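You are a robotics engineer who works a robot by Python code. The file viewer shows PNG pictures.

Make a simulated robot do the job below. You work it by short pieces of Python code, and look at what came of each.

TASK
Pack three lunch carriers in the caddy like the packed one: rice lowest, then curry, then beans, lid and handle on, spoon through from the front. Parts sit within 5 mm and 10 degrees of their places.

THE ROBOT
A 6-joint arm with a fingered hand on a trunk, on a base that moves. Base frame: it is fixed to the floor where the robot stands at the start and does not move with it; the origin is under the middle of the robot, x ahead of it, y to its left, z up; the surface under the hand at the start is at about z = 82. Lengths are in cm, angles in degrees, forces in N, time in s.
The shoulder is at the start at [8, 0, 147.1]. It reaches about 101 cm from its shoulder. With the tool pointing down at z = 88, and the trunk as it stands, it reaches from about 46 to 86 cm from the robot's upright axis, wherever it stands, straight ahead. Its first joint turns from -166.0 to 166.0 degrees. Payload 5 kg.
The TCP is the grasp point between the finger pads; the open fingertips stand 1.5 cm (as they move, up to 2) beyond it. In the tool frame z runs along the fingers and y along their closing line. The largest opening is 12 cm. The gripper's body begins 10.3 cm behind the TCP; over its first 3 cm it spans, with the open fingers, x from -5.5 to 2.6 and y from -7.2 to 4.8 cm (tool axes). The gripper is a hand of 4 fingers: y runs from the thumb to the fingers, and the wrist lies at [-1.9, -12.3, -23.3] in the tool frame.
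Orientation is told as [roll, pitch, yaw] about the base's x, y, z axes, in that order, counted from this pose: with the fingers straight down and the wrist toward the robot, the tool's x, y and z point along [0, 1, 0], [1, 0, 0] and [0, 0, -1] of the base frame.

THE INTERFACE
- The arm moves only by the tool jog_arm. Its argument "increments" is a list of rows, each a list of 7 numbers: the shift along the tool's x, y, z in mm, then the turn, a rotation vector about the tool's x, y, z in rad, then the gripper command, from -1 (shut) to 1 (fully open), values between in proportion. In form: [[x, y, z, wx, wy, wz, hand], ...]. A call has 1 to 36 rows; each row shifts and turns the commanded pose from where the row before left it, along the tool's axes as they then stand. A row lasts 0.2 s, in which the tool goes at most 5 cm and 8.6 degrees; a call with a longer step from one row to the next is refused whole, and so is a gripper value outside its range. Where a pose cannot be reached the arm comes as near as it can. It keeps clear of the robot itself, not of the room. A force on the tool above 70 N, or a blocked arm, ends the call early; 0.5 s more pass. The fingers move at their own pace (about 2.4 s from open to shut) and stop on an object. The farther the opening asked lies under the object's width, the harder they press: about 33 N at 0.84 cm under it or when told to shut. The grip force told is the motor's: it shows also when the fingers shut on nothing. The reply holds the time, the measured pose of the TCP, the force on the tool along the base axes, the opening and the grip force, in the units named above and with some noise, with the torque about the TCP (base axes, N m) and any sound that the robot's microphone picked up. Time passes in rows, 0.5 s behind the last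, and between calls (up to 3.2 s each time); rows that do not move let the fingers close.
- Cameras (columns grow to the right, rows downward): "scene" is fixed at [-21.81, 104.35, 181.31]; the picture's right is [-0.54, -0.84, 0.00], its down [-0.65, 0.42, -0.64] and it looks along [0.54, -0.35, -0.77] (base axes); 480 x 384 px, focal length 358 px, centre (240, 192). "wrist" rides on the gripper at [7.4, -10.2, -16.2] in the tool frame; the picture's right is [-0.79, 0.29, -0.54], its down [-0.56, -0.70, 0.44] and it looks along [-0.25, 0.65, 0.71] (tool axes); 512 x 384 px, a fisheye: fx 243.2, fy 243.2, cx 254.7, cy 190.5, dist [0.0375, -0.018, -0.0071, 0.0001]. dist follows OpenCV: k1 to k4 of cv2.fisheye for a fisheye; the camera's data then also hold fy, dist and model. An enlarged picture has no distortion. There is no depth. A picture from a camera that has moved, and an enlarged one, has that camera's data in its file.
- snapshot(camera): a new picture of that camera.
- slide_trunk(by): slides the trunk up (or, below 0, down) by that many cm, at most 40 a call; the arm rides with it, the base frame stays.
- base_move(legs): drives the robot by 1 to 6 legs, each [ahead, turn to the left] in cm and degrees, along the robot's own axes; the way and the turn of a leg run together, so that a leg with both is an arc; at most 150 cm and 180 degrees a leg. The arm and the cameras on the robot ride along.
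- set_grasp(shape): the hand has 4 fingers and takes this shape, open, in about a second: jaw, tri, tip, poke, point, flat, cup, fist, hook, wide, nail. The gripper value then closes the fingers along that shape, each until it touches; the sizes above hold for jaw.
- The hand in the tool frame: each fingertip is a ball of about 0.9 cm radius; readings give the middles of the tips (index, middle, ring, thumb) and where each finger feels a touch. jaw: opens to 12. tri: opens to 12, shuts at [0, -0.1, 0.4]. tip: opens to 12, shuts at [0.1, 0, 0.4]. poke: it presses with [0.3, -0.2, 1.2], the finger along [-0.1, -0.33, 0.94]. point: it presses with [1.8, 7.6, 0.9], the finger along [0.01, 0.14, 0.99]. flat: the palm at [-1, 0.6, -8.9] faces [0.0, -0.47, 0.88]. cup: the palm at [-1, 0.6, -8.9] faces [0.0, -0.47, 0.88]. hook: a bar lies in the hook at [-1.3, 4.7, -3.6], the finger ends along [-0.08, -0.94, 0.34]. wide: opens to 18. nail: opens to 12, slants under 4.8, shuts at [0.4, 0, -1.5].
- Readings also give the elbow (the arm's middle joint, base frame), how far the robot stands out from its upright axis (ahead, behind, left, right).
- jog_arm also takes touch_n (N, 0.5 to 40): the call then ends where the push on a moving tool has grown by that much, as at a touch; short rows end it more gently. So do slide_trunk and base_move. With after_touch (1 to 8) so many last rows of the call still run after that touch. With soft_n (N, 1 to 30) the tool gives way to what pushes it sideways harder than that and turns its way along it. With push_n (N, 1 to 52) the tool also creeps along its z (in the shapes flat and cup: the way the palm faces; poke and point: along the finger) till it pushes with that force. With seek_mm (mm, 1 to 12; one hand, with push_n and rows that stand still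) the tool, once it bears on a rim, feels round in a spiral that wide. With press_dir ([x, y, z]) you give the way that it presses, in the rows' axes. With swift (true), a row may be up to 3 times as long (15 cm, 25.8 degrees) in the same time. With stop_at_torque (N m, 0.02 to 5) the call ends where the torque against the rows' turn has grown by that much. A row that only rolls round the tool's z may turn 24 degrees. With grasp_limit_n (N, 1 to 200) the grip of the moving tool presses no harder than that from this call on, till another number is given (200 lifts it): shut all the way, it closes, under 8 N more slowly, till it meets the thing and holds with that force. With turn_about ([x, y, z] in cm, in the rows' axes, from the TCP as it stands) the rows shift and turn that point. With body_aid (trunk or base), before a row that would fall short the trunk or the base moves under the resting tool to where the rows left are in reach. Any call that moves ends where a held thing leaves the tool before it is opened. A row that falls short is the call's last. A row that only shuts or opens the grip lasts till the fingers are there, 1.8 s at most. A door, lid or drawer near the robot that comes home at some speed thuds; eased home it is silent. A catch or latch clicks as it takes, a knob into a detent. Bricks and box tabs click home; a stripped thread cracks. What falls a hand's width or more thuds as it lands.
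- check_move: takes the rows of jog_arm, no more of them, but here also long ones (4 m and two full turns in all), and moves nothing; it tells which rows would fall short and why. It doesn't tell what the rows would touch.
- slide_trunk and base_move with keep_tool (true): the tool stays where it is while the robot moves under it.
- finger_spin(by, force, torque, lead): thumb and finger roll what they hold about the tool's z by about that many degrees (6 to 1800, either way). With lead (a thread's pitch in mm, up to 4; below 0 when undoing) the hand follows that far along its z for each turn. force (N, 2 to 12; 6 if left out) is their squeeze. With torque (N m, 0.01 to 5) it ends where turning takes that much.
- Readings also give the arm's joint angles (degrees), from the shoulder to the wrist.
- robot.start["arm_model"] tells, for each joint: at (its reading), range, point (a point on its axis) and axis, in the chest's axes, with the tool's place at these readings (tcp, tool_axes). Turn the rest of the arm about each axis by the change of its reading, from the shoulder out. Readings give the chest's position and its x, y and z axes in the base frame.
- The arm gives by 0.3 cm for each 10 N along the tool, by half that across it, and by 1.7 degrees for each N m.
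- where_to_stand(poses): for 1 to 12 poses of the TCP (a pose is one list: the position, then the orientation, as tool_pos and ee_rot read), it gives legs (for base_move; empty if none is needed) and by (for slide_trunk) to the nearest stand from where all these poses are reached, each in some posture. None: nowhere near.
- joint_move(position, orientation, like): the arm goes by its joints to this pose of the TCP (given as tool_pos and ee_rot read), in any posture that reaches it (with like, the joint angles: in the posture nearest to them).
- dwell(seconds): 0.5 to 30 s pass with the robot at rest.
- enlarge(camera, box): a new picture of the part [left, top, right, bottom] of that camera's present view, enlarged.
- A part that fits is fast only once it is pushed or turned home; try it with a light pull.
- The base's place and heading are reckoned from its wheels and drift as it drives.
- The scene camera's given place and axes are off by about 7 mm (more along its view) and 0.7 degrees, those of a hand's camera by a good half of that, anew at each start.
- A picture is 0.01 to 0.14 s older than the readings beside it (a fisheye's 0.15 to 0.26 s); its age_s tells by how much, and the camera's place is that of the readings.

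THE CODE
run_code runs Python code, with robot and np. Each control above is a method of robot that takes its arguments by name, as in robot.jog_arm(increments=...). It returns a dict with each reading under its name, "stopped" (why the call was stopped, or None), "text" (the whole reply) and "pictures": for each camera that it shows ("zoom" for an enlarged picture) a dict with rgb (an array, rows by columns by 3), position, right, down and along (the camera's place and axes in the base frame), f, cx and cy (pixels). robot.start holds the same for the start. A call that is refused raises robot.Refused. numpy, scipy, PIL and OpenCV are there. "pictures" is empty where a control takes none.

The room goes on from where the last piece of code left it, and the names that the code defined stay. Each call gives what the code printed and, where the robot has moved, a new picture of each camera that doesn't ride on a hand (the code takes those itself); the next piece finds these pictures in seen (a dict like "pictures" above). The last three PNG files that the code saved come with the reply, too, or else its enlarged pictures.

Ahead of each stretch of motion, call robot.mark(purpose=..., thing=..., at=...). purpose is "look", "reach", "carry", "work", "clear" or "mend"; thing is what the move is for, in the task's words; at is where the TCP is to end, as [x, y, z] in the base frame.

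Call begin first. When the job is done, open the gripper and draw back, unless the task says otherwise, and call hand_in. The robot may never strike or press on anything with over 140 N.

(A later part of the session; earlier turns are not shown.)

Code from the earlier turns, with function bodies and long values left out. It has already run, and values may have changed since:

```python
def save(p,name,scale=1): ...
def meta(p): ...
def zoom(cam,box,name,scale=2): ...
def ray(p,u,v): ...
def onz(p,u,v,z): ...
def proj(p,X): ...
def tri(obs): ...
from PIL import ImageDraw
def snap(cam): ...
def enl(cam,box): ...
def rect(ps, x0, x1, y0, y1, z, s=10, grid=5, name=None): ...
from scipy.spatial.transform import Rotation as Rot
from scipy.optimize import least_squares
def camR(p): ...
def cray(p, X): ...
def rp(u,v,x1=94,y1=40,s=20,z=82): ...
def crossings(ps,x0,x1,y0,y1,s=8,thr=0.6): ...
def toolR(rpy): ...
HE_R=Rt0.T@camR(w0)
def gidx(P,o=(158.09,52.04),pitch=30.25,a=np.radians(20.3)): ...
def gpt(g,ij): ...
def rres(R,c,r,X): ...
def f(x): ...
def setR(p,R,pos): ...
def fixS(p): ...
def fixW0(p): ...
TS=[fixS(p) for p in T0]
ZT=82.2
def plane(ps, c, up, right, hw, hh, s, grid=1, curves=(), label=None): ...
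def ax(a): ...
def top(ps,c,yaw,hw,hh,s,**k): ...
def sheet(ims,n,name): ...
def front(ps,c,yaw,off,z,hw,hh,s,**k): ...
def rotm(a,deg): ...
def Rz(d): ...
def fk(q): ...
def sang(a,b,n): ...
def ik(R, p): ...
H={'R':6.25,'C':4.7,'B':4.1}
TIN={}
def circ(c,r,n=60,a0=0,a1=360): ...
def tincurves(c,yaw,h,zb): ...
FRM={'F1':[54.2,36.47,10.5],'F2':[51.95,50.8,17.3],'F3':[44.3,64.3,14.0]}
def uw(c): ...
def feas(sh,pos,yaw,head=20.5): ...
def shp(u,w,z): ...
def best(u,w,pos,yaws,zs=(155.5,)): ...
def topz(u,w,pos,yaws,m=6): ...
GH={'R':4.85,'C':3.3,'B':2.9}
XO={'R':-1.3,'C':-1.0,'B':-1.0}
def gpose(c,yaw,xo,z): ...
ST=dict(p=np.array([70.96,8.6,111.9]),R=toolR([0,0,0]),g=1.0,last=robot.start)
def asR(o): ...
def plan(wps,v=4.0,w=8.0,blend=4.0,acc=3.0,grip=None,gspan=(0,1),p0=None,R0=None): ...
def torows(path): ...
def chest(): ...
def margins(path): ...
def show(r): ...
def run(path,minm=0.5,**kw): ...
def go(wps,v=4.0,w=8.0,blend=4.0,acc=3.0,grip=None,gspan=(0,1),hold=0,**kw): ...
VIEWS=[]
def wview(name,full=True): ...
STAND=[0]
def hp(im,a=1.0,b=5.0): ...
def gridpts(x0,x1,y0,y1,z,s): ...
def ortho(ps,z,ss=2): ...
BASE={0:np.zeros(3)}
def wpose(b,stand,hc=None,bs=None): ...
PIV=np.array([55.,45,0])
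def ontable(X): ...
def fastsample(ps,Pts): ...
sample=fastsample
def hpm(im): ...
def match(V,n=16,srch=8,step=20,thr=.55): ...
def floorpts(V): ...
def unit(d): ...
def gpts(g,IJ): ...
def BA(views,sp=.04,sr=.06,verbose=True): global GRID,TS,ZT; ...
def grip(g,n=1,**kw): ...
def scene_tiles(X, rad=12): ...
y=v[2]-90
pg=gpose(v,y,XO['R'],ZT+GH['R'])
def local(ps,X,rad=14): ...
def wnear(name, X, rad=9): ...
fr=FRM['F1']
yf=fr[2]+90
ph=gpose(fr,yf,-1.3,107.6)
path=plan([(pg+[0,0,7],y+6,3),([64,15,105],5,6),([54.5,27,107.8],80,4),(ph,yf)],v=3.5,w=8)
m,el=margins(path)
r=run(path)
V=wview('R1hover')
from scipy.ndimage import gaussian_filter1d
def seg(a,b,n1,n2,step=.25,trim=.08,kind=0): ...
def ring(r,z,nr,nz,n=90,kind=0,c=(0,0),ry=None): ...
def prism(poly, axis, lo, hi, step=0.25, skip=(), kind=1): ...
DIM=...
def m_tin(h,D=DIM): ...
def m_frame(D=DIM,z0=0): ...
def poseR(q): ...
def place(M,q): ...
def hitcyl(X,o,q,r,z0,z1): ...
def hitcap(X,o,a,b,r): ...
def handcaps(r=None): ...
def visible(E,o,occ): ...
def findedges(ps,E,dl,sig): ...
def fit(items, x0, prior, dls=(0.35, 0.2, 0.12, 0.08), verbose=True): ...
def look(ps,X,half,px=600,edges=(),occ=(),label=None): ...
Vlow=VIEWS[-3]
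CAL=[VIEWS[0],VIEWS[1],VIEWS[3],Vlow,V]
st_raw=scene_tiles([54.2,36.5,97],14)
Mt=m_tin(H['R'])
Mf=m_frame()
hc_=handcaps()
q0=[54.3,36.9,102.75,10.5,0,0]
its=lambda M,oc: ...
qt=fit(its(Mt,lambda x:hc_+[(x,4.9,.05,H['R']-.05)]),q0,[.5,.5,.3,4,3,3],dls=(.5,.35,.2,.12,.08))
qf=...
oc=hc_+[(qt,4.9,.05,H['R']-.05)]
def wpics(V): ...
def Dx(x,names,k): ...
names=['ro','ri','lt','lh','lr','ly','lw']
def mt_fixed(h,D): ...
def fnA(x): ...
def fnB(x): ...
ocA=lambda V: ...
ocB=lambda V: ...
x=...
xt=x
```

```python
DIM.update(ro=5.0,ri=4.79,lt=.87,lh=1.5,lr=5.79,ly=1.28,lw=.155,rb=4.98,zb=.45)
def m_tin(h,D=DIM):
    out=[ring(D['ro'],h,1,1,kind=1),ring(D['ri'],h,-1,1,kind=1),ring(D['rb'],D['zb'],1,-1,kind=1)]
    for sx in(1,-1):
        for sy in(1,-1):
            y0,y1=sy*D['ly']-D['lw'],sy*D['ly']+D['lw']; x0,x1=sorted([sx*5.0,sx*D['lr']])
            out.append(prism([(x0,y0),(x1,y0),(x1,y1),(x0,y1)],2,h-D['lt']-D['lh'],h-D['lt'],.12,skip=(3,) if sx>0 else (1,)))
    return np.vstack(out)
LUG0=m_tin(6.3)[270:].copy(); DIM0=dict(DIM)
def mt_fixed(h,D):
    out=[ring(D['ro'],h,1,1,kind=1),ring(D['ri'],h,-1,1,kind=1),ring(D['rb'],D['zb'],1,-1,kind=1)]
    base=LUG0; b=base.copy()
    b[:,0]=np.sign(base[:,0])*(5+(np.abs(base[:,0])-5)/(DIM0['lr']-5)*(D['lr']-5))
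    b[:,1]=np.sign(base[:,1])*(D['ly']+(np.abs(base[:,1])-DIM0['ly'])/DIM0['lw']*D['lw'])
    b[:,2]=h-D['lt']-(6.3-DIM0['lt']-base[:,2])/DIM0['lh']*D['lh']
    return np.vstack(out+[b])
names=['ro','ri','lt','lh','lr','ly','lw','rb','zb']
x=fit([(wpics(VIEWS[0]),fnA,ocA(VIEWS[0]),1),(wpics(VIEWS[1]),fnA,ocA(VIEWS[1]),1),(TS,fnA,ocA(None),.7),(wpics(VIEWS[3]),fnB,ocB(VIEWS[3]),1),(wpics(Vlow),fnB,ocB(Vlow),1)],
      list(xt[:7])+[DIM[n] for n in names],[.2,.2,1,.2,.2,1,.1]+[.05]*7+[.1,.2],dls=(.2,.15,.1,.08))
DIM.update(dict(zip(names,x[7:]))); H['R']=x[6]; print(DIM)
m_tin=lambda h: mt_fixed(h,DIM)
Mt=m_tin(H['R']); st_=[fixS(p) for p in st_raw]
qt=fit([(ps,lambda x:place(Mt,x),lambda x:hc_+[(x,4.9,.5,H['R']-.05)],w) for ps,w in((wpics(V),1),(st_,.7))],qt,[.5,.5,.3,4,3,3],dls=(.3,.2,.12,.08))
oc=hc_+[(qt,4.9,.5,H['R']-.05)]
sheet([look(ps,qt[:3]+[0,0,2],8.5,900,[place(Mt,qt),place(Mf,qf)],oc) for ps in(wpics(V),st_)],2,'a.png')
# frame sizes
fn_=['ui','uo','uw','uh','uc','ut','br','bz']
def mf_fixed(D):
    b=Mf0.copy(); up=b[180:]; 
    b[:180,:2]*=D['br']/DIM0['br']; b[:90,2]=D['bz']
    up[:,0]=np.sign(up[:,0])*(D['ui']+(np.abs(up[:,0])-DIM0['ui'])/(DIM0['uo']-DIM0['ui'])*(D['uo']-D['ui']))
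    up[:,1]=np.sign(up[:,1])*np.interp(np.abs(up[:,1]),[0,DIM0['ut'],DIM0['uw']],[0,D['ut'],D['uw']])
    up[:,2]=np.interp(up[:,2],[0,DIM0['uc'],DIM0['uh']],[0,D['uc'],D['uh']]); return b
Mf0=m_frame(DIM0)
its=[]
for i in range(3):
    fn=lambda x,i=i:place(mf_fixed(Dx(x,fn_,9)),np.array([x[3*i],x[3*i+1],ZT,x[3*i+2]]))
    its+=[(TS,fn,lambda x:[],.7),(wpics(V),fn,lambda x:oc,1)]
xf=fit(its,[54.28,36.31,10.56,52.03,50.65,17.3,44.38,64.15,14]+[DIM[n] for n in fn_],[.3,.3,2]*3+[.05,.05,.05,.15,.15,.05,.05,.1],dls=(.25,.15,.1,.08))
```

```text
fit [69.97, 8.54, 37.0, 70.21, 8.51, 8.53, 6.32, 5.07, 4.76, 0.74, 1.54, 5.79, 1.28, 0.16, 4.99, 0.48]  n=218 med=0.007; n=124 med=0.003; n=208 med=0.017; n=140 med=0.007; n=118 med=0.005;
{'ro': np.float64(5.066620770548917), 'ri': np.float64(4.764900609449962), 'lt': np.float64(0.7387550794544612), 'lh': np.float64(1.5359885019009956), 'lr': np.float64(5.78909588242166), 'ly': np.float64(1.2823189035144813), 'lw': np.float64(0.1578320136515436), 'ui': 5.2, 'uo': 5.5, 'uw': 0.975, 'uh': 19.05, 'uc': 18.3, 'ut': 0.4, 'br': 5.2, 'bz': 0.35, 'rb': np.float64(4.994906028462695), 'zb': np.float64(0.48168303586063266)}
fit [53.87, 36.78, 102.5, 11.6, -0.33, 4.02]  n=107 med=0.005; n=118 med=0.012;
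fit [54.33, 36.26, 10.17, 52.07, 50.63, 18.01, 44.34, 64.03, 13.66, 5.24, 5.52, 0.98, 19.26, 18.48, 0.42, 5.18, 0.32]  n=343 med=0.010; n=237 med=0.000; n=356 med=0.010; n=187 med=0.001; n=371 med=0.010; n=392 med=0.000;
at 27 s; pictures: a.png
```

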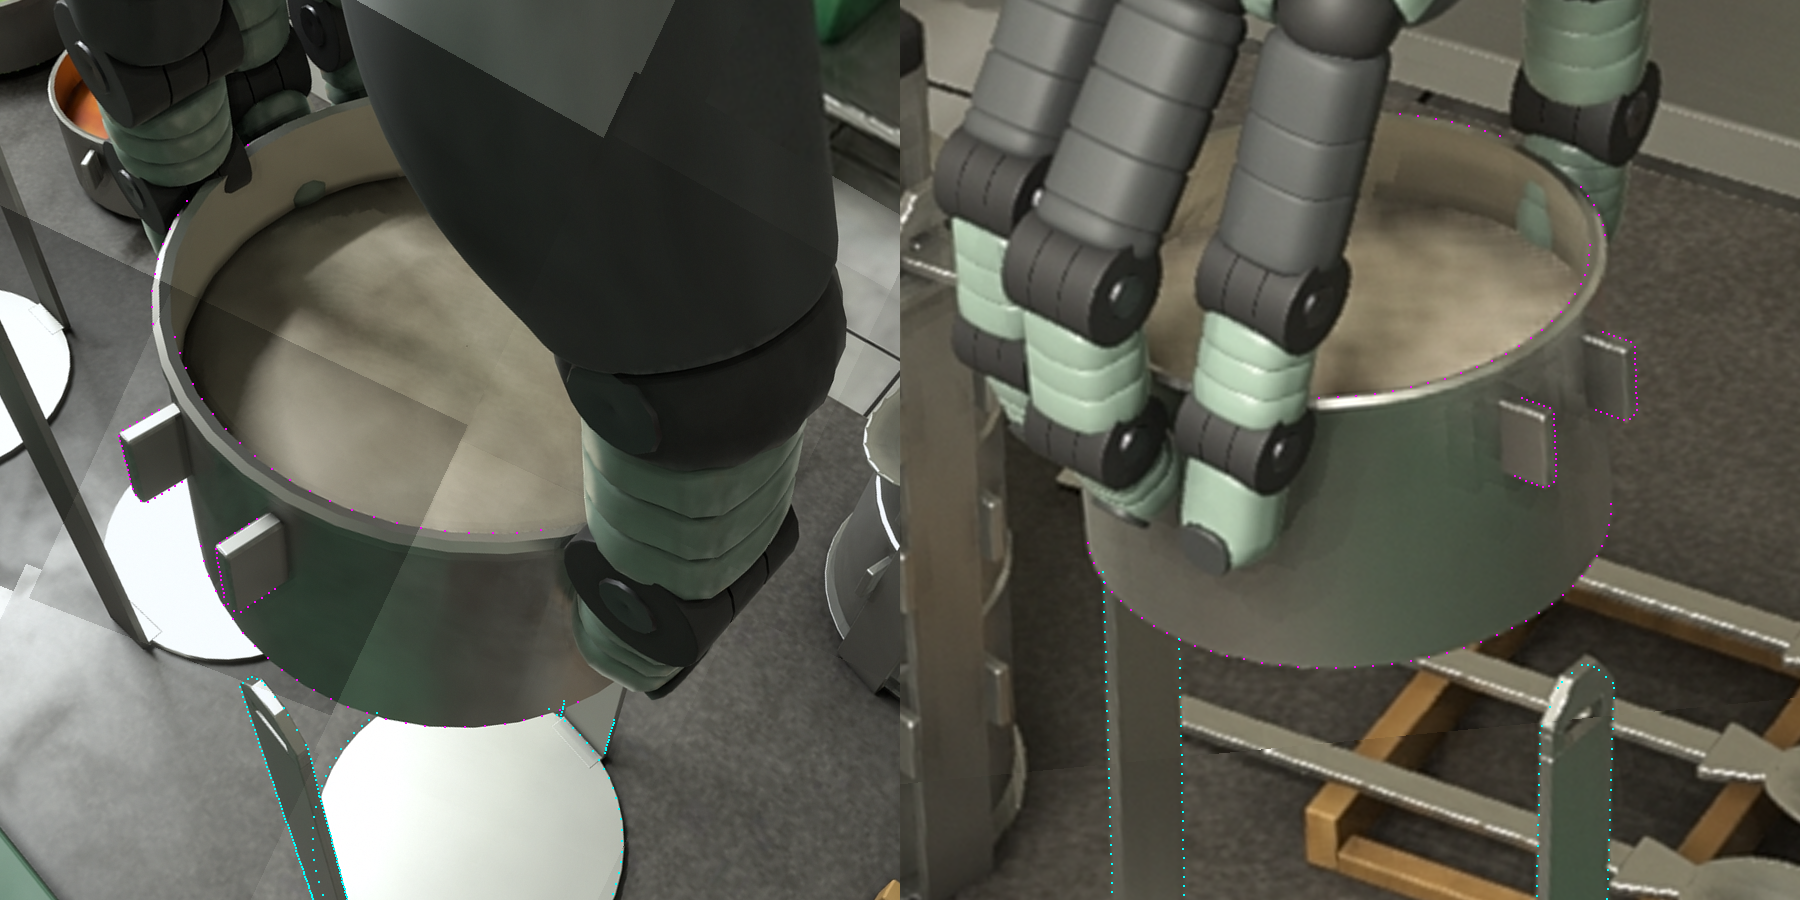

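```python
DIM.update(dict(zip(fn_,xf[9:]))); Mf=mf_fixed(DIM)
for i,k in enumerate(FRM): FRM[k]=list(xf[3*i:3*i+3])
def sides(q,o,h):
    R=poseR(q); b=(o-np.array(q[:3]))@R; d=np.hypot(b[0],b[1]); a0=np.arctan2(b[1],b[0]); da=np.arccos(DIM['rb']/d); out=[]
    for a in(a0+da,a0-da):
        p=DIM['rb']*np.array([np.cos(a),np.sin(a),0]); n=unit(np.array([b[0],b[1],0])-p)
        out.append(seg(p+[0,0,DIM['zb']],p+[0,0,h-.5],n,n,.3)[:15])
    return place(np.vstack(out),q)
def fit_tin(views,kind,q0,caps,prior=(.5,.5,.3,4,3,3),dls=(.4,.25,.15,.1,.07),extra=(),verbose=True):
    h=H[kind]; M=m_tin(h)
    its=[(ps,(lambda x,o=ps[0]['position']:np.vstack([place(M,x),sides(x,o,h)])),lambda x:list(caps)+list(extra)+[(x,4.85,.55,h-.05)],w) for ps,w in views]
    return fit(its,q0,prior,dls=dls,verbose=verbose)
for q0 in (qt,[54.1,36.7,102.6,10.5,0,2],[54.0,36.8,102.6,10.5,1,3]):
    a=fit_tin([(wpics(V),1),(st_,.7)],'R',q0,hc_); b=fit_tin([(wpics(V),1)],'R',q0,hc_); c=fit_tin([(st_,.7)],'R',q0,hc_)
qf=fit([(ps,lambda x:place(Mf,x),lambda x:oc,w) for ps,w in((wpics(V),1),(st_,.7))],FRM['F1'][:2]+[ZT,FRM['F1'][2]],[.3,.3,.05,2],dls=(.2,.12,.08))
```

```text
fit [53.87, 36.78, 102.5, 11.61, -0.29, 4.04]  n=122 med=0.009; n=132 med=0.011;
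fit [53.86, 36.79, 102.5, 11.65, -0.26, 4.04]  n=121 med=0.001;
fit [53.84, 36.81, 102.55, 9.42, -0.46, 3.94]  n=129 med=0.011;
fit [53.87, 36.78, 102.5, 11.62, -0.32, 4.03]  n=122 med=0.003; n=131 med=0.011;
fit [53.88, 36.87, 102.4, 10.65, 0.77, 3.81]  n=122 med=0.008;
fit [53.83, 36.81, 102.55, 9.41, -0.46, 3.93]  n=129 med=0.012;
fit [53.87, 36.78, 102.5, 11.63, -0.31, 4.03]  n=122 med=0.009; n=131 med=0.011;
fit [53.87, 36.84, 102.5, 10.91, 0.94, 3.88]  n=120 med=0.009;
fit [53.82, 36.82, 102.56, 9.41, -0.44, 3.94]  n=129 med=0.012;
fit [54.33, 36.26, 82.07, 10.17]  n=235 med=0.000; n=311 med=0.010;
at 27 s; pictures: none, as the robot has not moved
```

```python
def toolfor(qobj,qtar,p=None,R=None):
    p=ST['p'] if p is None else p; R=ST['R'] if R is None else R
    A=poseR(qtar)@poseR(qobj).T; return A@(p-np.array(qobj[:3]))+np.array(qtar[:3]),A@R
def zsteps(z0,z1,slow,fast=1.0,fine=.25):
    zs=[];z=z0
    while z>z1+1e-6:
        d=min([fine if lo-1e-6<z<=hi+1e-6 else (max(z-hi,fine) if z>hi else fast) for lo,hi in slow]+[fast]); z=max(z-d,z1); zs.append(z)
    return zs
qt=np.array([53.86,36.80,102.5,10.7,-.1,4.0]); fr=FRM['F1']; p_ref,R_ref=ST['p'].copy(),ST['R'].copy()
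UT=ZT+DIM['uh']; zb=ZT+DIM['bz']
path=plan([toolfor(qt,[fr[0],fr[1],UT+.5,fr[2],0,0])],v=.5,w=1.5,acc=1.5)
for z in zsteps(UT+.5,zb-.03,[(UT-.7,UT+.5),(zb-1,zb+.5)],fast=1.0):
    k=np.clip((91-z)/4,0,1)*.35   # hand part of the lean back before the palm passes the uprights
    p,R=toolfor(qt,[fr[0]-3.2*np.radians(4*k),fr[1],z,fr[2],0,4*k],p_ref,R_ref); path.append((p,R,-1))
print(len(path),margins(path)[0].min())
r=run(path,touch_n=4); print(r['fingertips'])
V=wview('R1down'); save(V['base'],'a.png',2)
zk=zoom('scene',[240,90,340,170],'zk.png')
```

```text
31 6.233553131588636
t 37.0 pos [53.09, 35.71, 87.51] rot [-2.9, 0.5, 99.9] err [0.01 0.01 0.11] [-0.05 -0.34 -0.06] F [-0.1, 0.4, -2.4] M [-0.06, 0.0, -0.01] w 9.93 gf 19.8 z_ch 147.0  
    {'touch': [[0.79, 4.73, -1.45], [-1.28, 5.1, 0.46], None, [-0.08, -4.61, 0.48]], "joints allow a turn about the tool's z of": [200.0, -60.0]}
[[0.74, 5.67, 0.68], [-1.44, 5.79, 0.48], [-3.44, 5.67, -0.06], [0.05, -5.28, 0.42]]
at 37 s; pictures: scene, a.png, zk.png
```

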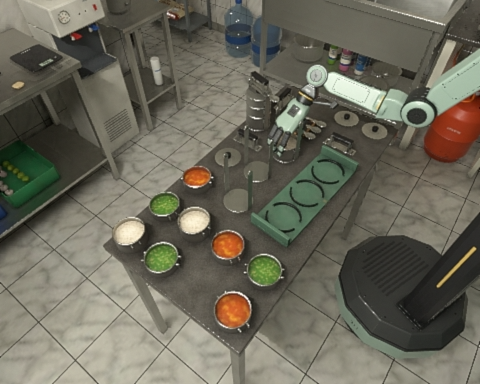

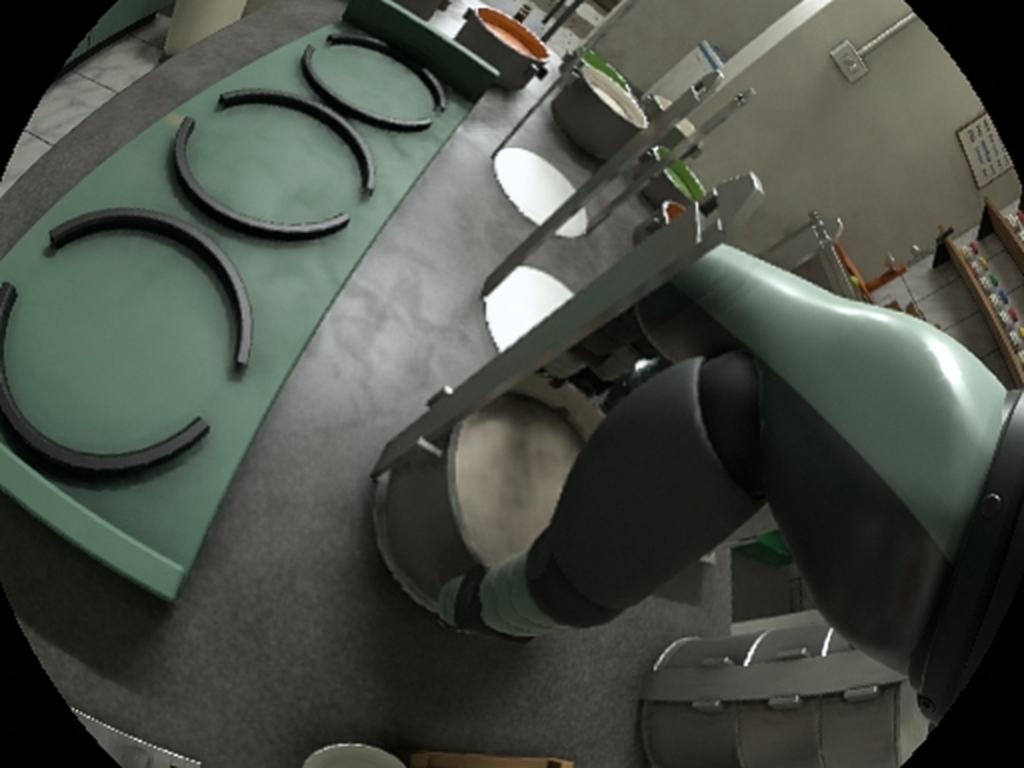

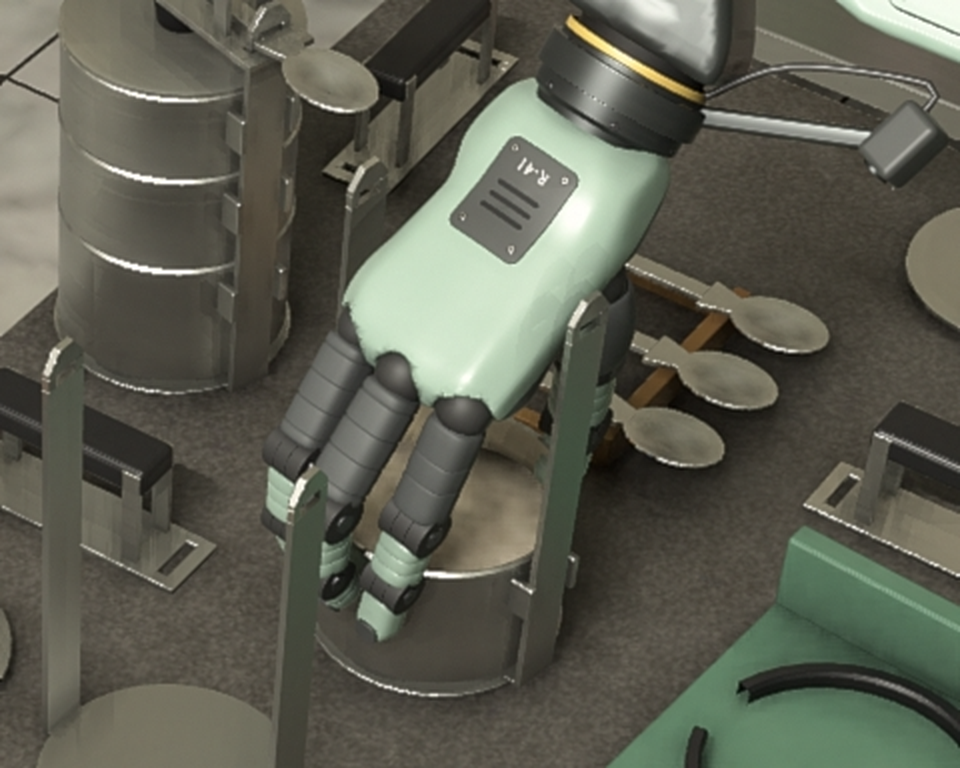

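```python
p0,R0=ST['p'].copy(),ST['R'].copy()
pe=np.array([53.3,36.5,106.0])
robot.mark(purpose='clear',thing='rice tin',at=[float(a) for a in pe])
r=run([(p0-[0,0,.08],R0,1.0),(p0-[0,0,.08],R0,1.0),(p0-[0,0,.08],R0,1.0)]); print(r['fingertips'])
if 'touch' not in r:
    r=go([(p0+[0,0,6],R0,2),([53.1,35.9,103.5],100,1.5),(pe,70)],v=3.5)
    V=wview('F1after'); match(V); floorpts(V); CAL.append(V)
    st=scene_tiles([54.3,36.3,91],14)
    qf=fit([(ps,lambda x:place(Mf,x),lambda x:[(np.r_[x[:3],0],5.05,.5,6.6)]+handcaps(),w) for ps,w in((wpics(V),1),(st,.7))],FRM['F1'][:2]+[ZT,FRM['F1'][2]],[.3,.3,.05,2],dls=(.3,.2,.12,.08))
    qt=fit_tin([(wpics(V),1),(st,.7)],'R',[qf[0],qf[1],ZT+.32,qf[3],0,0],handcaps())
    sheet([look(ps,qt[:3]+[0,0,6],11,800,[place(m_tin(H['R']),qt),place(Mf,qf)],[(qt,4.85,.55,6.2)]) for ps in(wpics(V),st)],2,'a.png')
```

```text
t 42.5 pos [53.13, 35.66, 87.26] rot [-2.9, 0.4, 99.9] err [ 0.05 -0.04 -0.06] [ 0.04 -0.32 -0.06] F [-1.0, 0.5, -0.7] M [0.02, 0.0, -0.03] w 11.22 gf 0.1 z_ch 147.0  
    {'mean force': [-0.63, 0.37, -0.07], "joints allow a turn about the tool's z of": [200.0, -60.0]}
[[0.8, 6.8, 0.43], [-1.52, 6.84, 0.45], [-3.57, 6.9, 0.1], [0.01, -6.96, 0.18]]
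t 45.4 pos [53.29, 36.4, 106.07] rot [0.2, 0.0, 70.0] err [-0.01 -0.1   0.07] [ 0.07  0.19 -0.  ] F [0.1, 1.3, 0.1] M [0.02, -0.02, 0.0] w 11.22 gf 0.0 z_ch 147.0  
    {"joints allow a turn about the tool's z of": [100.0, -50.0]}
fit [54.29, 36.13, 82.05, 10.95]  n=257 med=0.013; n=282 med=0.010;
fit [54.25, 36.03, 82.25, 11.57, -0.22, 0.67]  n=216 med=0.013; n=138 med=0.025;
at 49 s; pictures: scene, a.png
```

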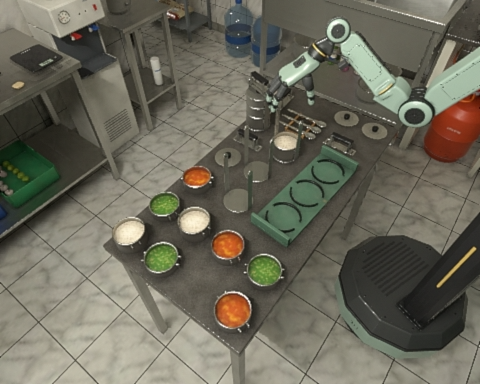

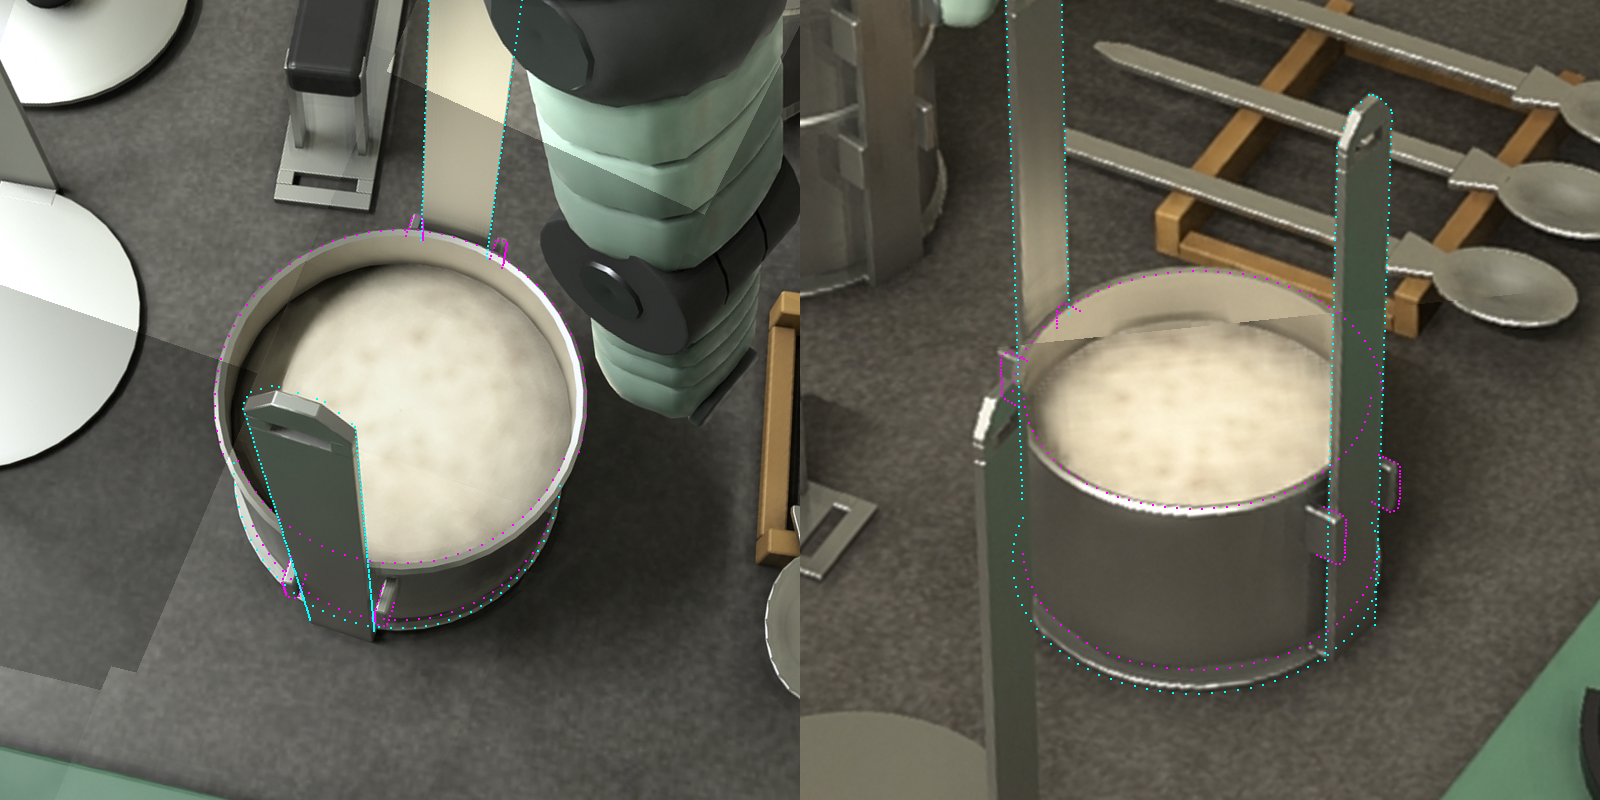

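```python
print(np.array([t['position'] for t in V['tiles']])[[0,1,2,5,10,-1]],V['base']['position'])
def wview(name,full=True):
    b=snap('wrist')
    for _ in range(6):
        b2=snap('wrist'); same=np.abs(b2['position']-b['position']).max()<.011; b=b2
        if same: break
    t=[]
    for v in range(0,384,64):
        for u in range(0,512,64):
            if np.hypot(u+32-255,v+32-190)<265:
                try: t.append(enl('wrist',[max(u-2,0),max(v-2,0),min(u+66,512),min(v+66,384)]))
                except Exception as e: pass
    V=dict(name=name,base=snap('wrist'),tiles=t,read=ST['last'],stand=STAND[0],p=ST['p'].copy(),R=ST['R'].copy()); VIEWS.append(V); return V
V=wview('F1after2'); match(V); floorpts(V); CAL[-1]=V; BA(CAL)
Vh=[a for a in VIEWS if a['name']=='R1hover'][0]
ims=[]; hs={}
for k,v in TIN.items():
    if k=='R1': continue
    occ=[(np.array([a[0],a[1],ZT,0]),5.05,0,H[j[0]]) for j,a in TIN.items() if j!=k and j!='R1']
    fn=lambda x:place(mt_fixed(x[3],DIM),np.array([x[0],x[1],ZT,x[2]])); oc_=lambda x:occ+[(np.array([x[0],x[1],ZT,0]),4.85,.55,x[3]-.05)]
    x=fit([(TS,fn,oc_,1),(wpics(Vh),fn,lambda x:oc_(x)+handcaps(Vh['read']),.4)],[v[0]+.05,v[1]-.2,v[2],{'R':6.3,'C':5.1,'B':4.5}[k[0]]],[.3,.3,2,.3],dls=(.4,.25,.15,.1)); TIN[k]=list(x[:3]); hs[k]=x[3]
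    ims.append(look(TS,[x[0],x[1],ZT+3],7,400,[fn(x)],oc_(x),label=k))
sheet(ims,4,'a.png'); print(hs)
```

```text
[[ 42.89  29.43 122.13]
 [ 42.9   29.43 122.13]
 [ 42.9   29.43 122.13]
 [ 42.9   29.43 122.13]
 [ 42.9   29.43 122.13]
 [ 42.91  29.43 122.14]] [ 42.89  29.44 122.13]
scene [-0.16 -0.75 -0.04] [-0.07 -0.16 -0.52] hand [-0.3  -0.28 -0.18] [-0.01  0.34  0.36] +- [0.08 0.07 0.1 ] [0.03 0.03 0.14] grid [158.48  55.36   0.36  30.03] ZT 82.052 +-0.098 rms 4.7215449925231665 {0: array([0., 0., 0.])}
   start 97 17 [ 0.02  0.03 -0.01] [-0.02 -0.1  -0.07]
   R1pre 51 17 [ 0.07 -0.14  0.15] [-0.01  0.03  0.02]
   R1pre2 53 20 [-0.01 -0.01 -0.02] [ 0.08 -0.09 -0.08]
   R1low 60 14 [0.05 0.02 0.11] [0.01 0.05 0.04]
   R1hover 141 9 [ 0.04 -0.04 -0.05] [-0.01  0.01  0.02]
   F1after2 142 5 [ 0.02 -0.05 -0.07] [0.   0.02 0.01]
fit [48.55, 101.26, 0.13, 6.32]  n=205 med=0.011; n=207 med=0.012;
fit [41.19, 82.45, 17.18, 6.32]  n=202 med=0.011; n=214 med=0.011;
fit [58.24, 72.53, 45.59, 4.91]  n=222 med=0.013; n=98 med=0.019;
fit [28.55, 77.68, -7.61, 4.92]  n=206 med=0.021; n=195 med=0.018;
fit [10.6, 86.97, 0.91, 4.94]  n=219 med=0.016; n=162 med=0.017;
fit [53.84, 87.21, 5.85, 4.31]  n=198 med=0.015; n=156 med=0.016;
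fit [35.9, 96.5, 49.5, 4.31]  n=221 med=0.013; n=173 med=0.019;
fit [15.88, 72.91, 48.96, 4.32]  n=221 med=0.014; n=208 med=0.010;
{'R2': np.float64(6.3215896385176436), 'R3': np.float64(6.315882301381201), 'C1': np.float64(4.910811803601108), 'C2': np.float64(4.915713947879065), 'C3': np.float64(4.940785467932291), 'B1': np.float64(4.30800536688358), 'B2': np.float64(4.312738306260366), 'B3': np.float64(4.3212197516378845)}
at 52 s; pictures: a.png
```

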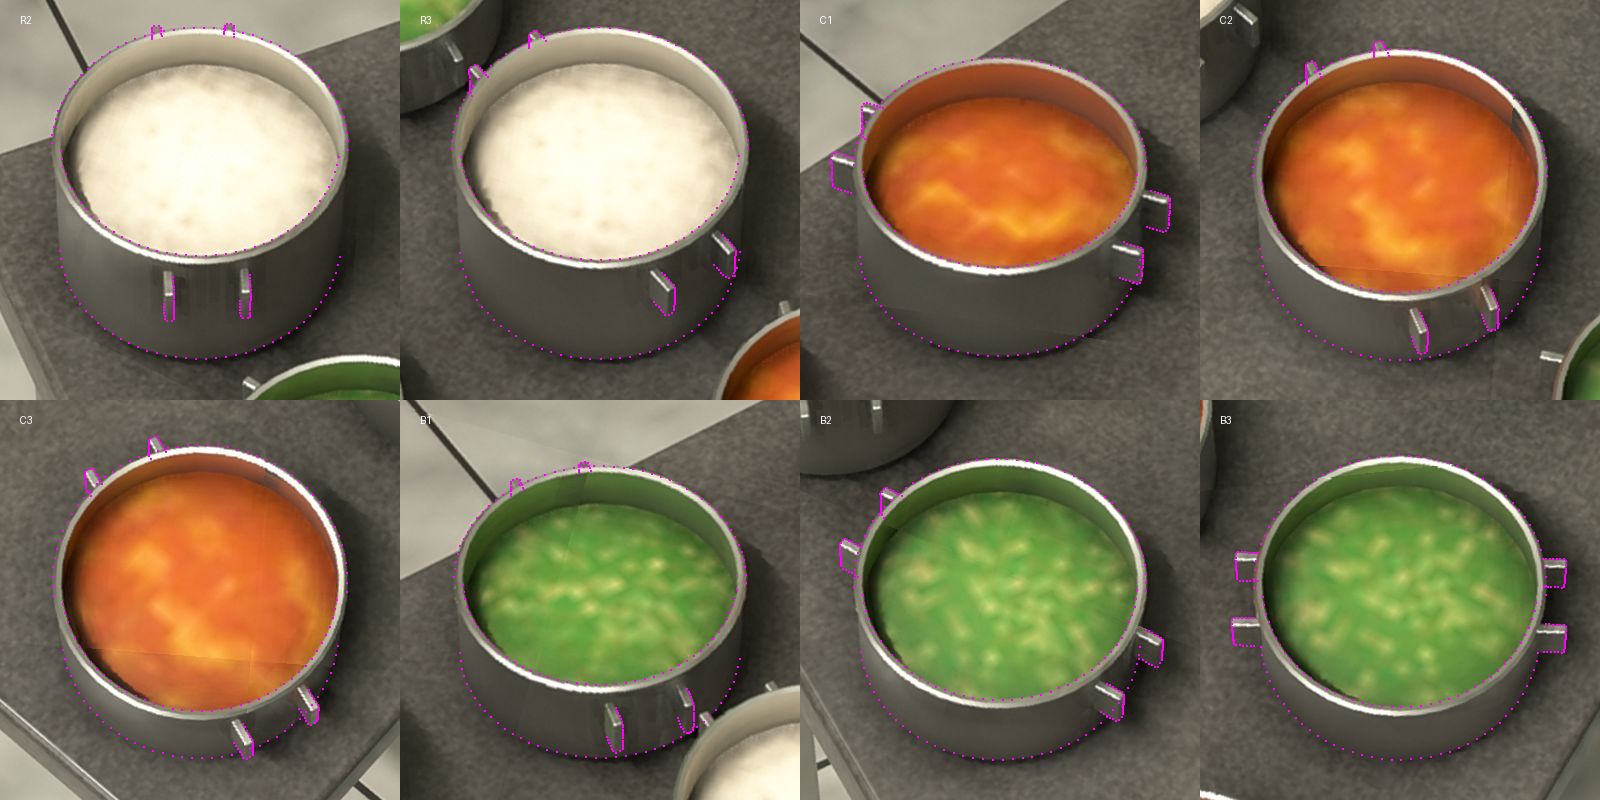

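```python
H.update(C=4.92,B=4.32)
good=[a for a in VIEWS if a['name'] in('R1pre2','R1low','F1after2','R1pre')]
for a in good: print(a['name'],a['R'].T@(a['base']['position']-a['p']),np.degrees(Rot.from_matrix(a['R'].T@camR(a['base'])@HE_R.T).as_rotvec()))
def o2w(p,R=None,st=None):
    bs=BASE[STAND[0] if st is None else st]; A=Rz(bs[2]); q=A@(np.array(p,float)-PIV)+PIV+[bs[0],bs[1],0]
    return q if R is None else (q,A@R)
def w2o(p):
    bs=BASE[STAND[0]]; return Rz(-bs[2])@(np.array(p,float)-PIV-[bs[0],bs[1],0])+PIV
def chest():
    r=ST['last']; return o2w(r['chest position'],np.array(r['chest axes']).T)
def measured(r=None,st=None):
    r=r or ST['last']; return o2w(r['tool_pos'],toolR(r['ee_rot']),st)
def show(r):
    ST['last']=r; r['stand']=STAND[0]; p,R=measured(r)
    e=p-ST['p']; er=np.degrees(Rot.from_matrix(R@ST['R'].T).as_rotvec())
    print('t',r['time'],'pos',p,'rot',r['ee_rot'],'err',e,er,'F',r['ft_force'],'M',r['moment'],'w',r['gripper_width'],'gf',r['gripper_force'],'z_ch',r['chest position'][2],'STOP' if r['stopped'] else '',r['stopped'] or '')
    ex={k:v for k,v in r.items() if k not in robot.start and k not in('pictures','text','stand') and not k.startswith('joints allow')}
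    if ex: print('   ',ex)
def run(path,minm=0.5,**kw):
    m,el=margins(path)
    if m.min()<minm: print('margins',np.round(m)); raise RuntimeError('out of reach')
    for i in range(0,len(path),36):
        part=path[i:i+36]; r=robot.jog_arm(increments=torows(part),**kw)
        if r['stopped']:
            ST['p'],ST['R']=measured(r);ST['g']=part[-1][2]; show(r); return r
        ST['p'],ST['R'],ST['g']=part[-1]
    show(r); return r
def handcaps(r=None):
    r=r or ST['last']; p,R=measured(r,r.get('stand',0)); F=np.array(r['fingertips']); caps=[]
    for i,kn in enumerate(([1.3,3.6,-8.6],[-1.3,3.8,-9],[-3.9,3.4,-9])):
        mid=(F[i]+kn)/2+[0,1.2+.22*(6.9-F[i][1]),0]; caps+= [(F[i],mid,1.25),(mid,np.array(kn),1.4)]
    mid=np.array([0,-5.2+.12*(F[3][1]+6.9),-5.3]); caps+=[(F[3],mid,1.35),(mid,np.array([0,-3,-10.]),2.1),(np.array([.5,2,-10.]),np.array([-1,-6,-15.]),2.6),(np.array([-3.3,2,-10.]),np.array([-3,-6,-15.]),2.6)]
    return [(R@a+p,R@b+p,rr) for a,b,rr in caps]
def mark(purpose,thing,at): robot.mark(purpose=purpose,thing=thing,at=[round(float(a),1) for a in w2o(at)])
print([round(feas(np.array([8*np.cos(np.radians(t)),8*np.sin(np.radians(t)),147]),ST['p'],70,t)) for t in range(0,80,10)])
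GH.update(R=4.85,C=3.4,B=2.9); XO.update(R=-.85,C=-.7,B=-.7)
pg=gpose(TIN['R2'],TIN['R2'][2]+90,XO['R'],ZT+GH['R'])
mark('reach','rice tin',pg)
r=robot.base_move(legs=[[0,77]],keep_tool=True); show(r); print(r['text'])
```

```text
R1pre [  7.28 -10.21 -16.19] [ 0.21 -0.24 -0.06]
R1pre2 [  7.41 -10.27 -16.25] [0.16 0.02 0.09]
R1low [  7.2  -10.21 -16.13] [ 0.01 -0.02 -0.15]
F1after2 [  7.35 -10.2  -16.13] [-0.    0.22 -0.21]
[17, 17, 16, 15, 15, 15, 15, 15]
t 63.6 pos [ 52.99  36.71 105.89] rot [0.1, 0.0, 70.2] err [-0.31  0.21 -0.11] [0.03 0.09 0.2 ] F [0.7, 0.1, -0.6] M [-0.01, 0.01, 0.02] w 11.22 gf 0.1 z_ch 147.0  
time: 63.6
tool_pos: [52.99, 36.71, 105.89]
ee_rot: [0.1, 0.0, 70.2]
ft_force: [0.7, 0.1, -0.6]
moment: [-0.01, 0.01, 0.02]
gripper_width: 11.22
gripper_force: 0.1
shape: jaw
fingertips: [[0.8, 6.8, 0.43], [-1.52, 6.84, 0.45], [-3.57, 6.9, 0.1], [0.01, -6.96, 0.18]]
joint angles: [58.5, 27.0, 0.0, 98.8, 28.5, -99.3, -39.9]
elbow: [22.54, 14.96, 113.02]
trunk travel left (down, up): [-75.0, 9.0]
robot x, y, heading: [-0.03, 0.1, 77.4]
stands out: [56.6, 29.6, 33.8, 50.3]
chest position: [0.06, -0.01, 147.0]
chest axes: [[0.2196, 0.9756, 0.0], [-0.9756, 0.2196, 0.0002], [0.0002, 0.0, 1.0]]
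at 64 s; pictures: scene
```

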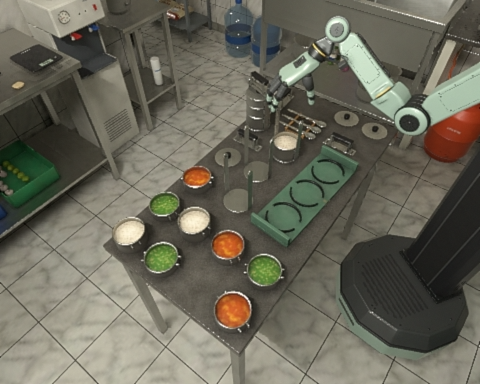

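```python
r=robot.base_move(legs=[[35,22]]); 
STAND[0]=1; BASE[1]=np.zeros(3); ST['p'],ST['R']=measured(r); show(r); print(r['robot x, y, heading'],r['joint angles'])
V=wview('A0'); save(V['base'],'a.png',2)
m=match(V,srch=24,thr=.6); d=np.array([a[3]-a[2] for a in m]); print(len(m),np.median(d,0),d.std(0)); floorpts(V)
```

```text
t 68.2 pos [ 36.2   89.04 106.12] rot [0.1, 0.0, 92.5] err [0. 0. 0.] [0. 0. 0.] F [0.0, -1.0, -0.7] M [0.02, 0.02, 0.0] w 11.22 gf 0.1 z_ch 147.09  
[1.38, 35.0, 99.6] [58.5, 27.1, 0.0, 98.7, 28.4, -99.3, -39.9]
96 [0.91 0.04 0.  ] [0.16 0.23 0.  ]
at 70 s; pictures: scene, a.png
```

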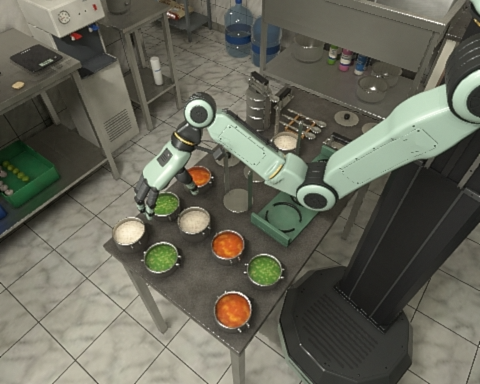

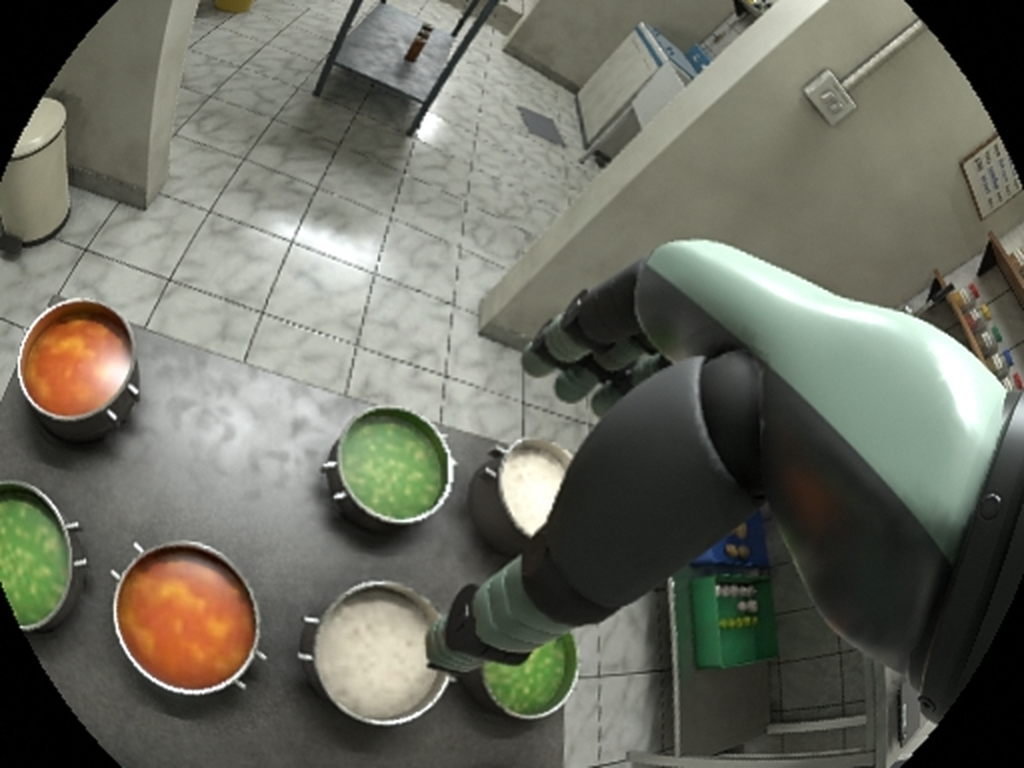

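```python
CAL.append(V); BASE[1]=np.array([.9,0,0]); BA(CAL); match(V); BA(CAL)
def campose_tool(V):
    b=V['base']; R=camR(b)@HE_R.T; return o2w(b['position']-R@np.array([7.35,-10.2,-16.18]),R,V['stand'])
ST['p'],ST['R']=campose_tool(V); print(ST['p'],measured()[0]); V['p'],V['R']=ST['p'].copy(),ST['R'].copy()
c,A=chest(); sh=c+A@[7.99,0,0]; head=np.degrees(np.arctan2(A[1,0],A[0,0])); print('shoulder',sh,uw(sh),head)
print('wall corner',uw(onz(wpics(V)[0],240,165,0)))
def fz(pos,y,z): return round(feas(np.array([sh[0],sh[1],z]),pos,y,head),1)
for k,v in FRM.items(): print(k,[(s,[fz(gpose(v,v[2]+s,-.8,z),v[2]+s,156) for z in(107.2,106,105,87.3)]) for s in(-90,90)])
for k,v in TIN.items():
    if k!='R1': print(k,[(s,max([0]+[z for z in range(120,157) if fz(gpose(v,v[2]+s,XO[k[0]],ZT+GH[k[0]]),v[2]+s,z)>6])) for s in(-90,90)])
```

```text
scene [-0.17 -0.75 -0.04] [-0.06 -0.15 -0.5 ] hand [-0.29 -0.26 -0.17] [-0.01  0.34  0.36] +- [0.08 0.07 0.1 ] [0.03 0.04 0.14] grid [158.5   55.35   0.36  30.04] ZT 82.066 +-0.100 rms 4.524310910582607 {0: array([0., 0., 0.]), 1: array([ 0.54, -0.7 , -0.86])}
   start 97 17 [ 0.02  0.05 -0.01] [-0.02 -0.1  -0.06]
   R1pre 51 17 [ 0.08 -0.13  0.15] [-0.01  0.03  0.03]
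   R1pre2 53 20 [-0.    0.   -0.02] [ 0.08 -0.09 -0.07]
   R1low 60 14 [0.07 0.02 0.11] [0.01 0.05 0.06]
   R1hover 141 9 [ 0.02 -0.05 -0.05] [-0.01  0.01  0.03]
   F1after2 142 5 [ 0.   -0.05 -0.07] [0.   0.02 0.02]
   A0 96 17 [0.1 0.  0. ] [ 0.    0.   -0.08]
scene [-0.17 -0.75 -0.04] [-0.07 -0.15 -0.5 ] hand [-0.29 -0.27 -0.17] [-0.01  0.34  0.36] +- [0.08 0.07 0.1 ] [0.03 0.03 0.14] grid [158.5   55.36   0.36  30.04] ZT 82.067 +-0.100 rms 4.470106078404218 {0: array([0., 0., 0.]), 1: array([ 0.54, -0.7 , -0.85])}
   start 97 17 [ 0.02  0.05 -0.01] [-0.02 -0.1  -0.06]
   R1pre 51 17 [ 0.08 -0.13  0.15] [-0.01  0.03  0.03]
   R1pre2 53 20 [-0.    0.   -0.02] [ 0.08 -0.09 -0.07]
   R1low 60 14 [0.07 0.02 0.11] [0.01 0.05 0.06]
   R1hover 141 9 [ 0.02 -0.05 -0.05] [-0.01  0.01  0.03]
   F1after2 142 5 [ 0.   -0.05 -0.07] [0.   0.02 0.02]
   A0 102 17 [0.1 0.  0. ] [-0.    0.   -0.09]
[ 37.32  88.72 106.  ] [ 37.4   88.62 106.12]
shoulder [  0.26  42.87 147.1 ] [15.25 40.07] 98.77055411738856
wall corner [118.56 170.13]
F1 [(-90, [np.float64(7.7), np.float64(9.1), np.float64(10.3), np.float64(34.1)]), (90, [np.float64(-4.4), np.float64(-3.0), np.float64(-1.8), -99])]
F2 [(-90, [np.float64(2.6), np.float64(4.0), np.float64(5.1), np.float64(28.8)]), (90, [np.float64(-3.7), np.float64(-2.3), np.float64(-1.2), np.float64(15.9)])]
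F3 [(-90, [np.float64(-9.6), np.float64(-8.3), np.float64(-7.1), np.float64(17.3)]), (90, [np.float64(2.6), np.float64(4.0), np.float64(5.2), np.float64(28.6)])]
R2 [(-90, 0), (90, 140)]
R3 [(-90, 149), (90, 156)]
C1 [(-90, 150), (90, 129)]
C2 [(-90, 156), (90, 156)]
C3 [(-90, 0), (90, 156)]
B1 [(-90, 0), (90, 144)]
B2 [(-90, 142), (90, 143)]
B3 [(-90, 156), (90, 156)]
at 70 s; pictures: none, as the robot has not moved
```

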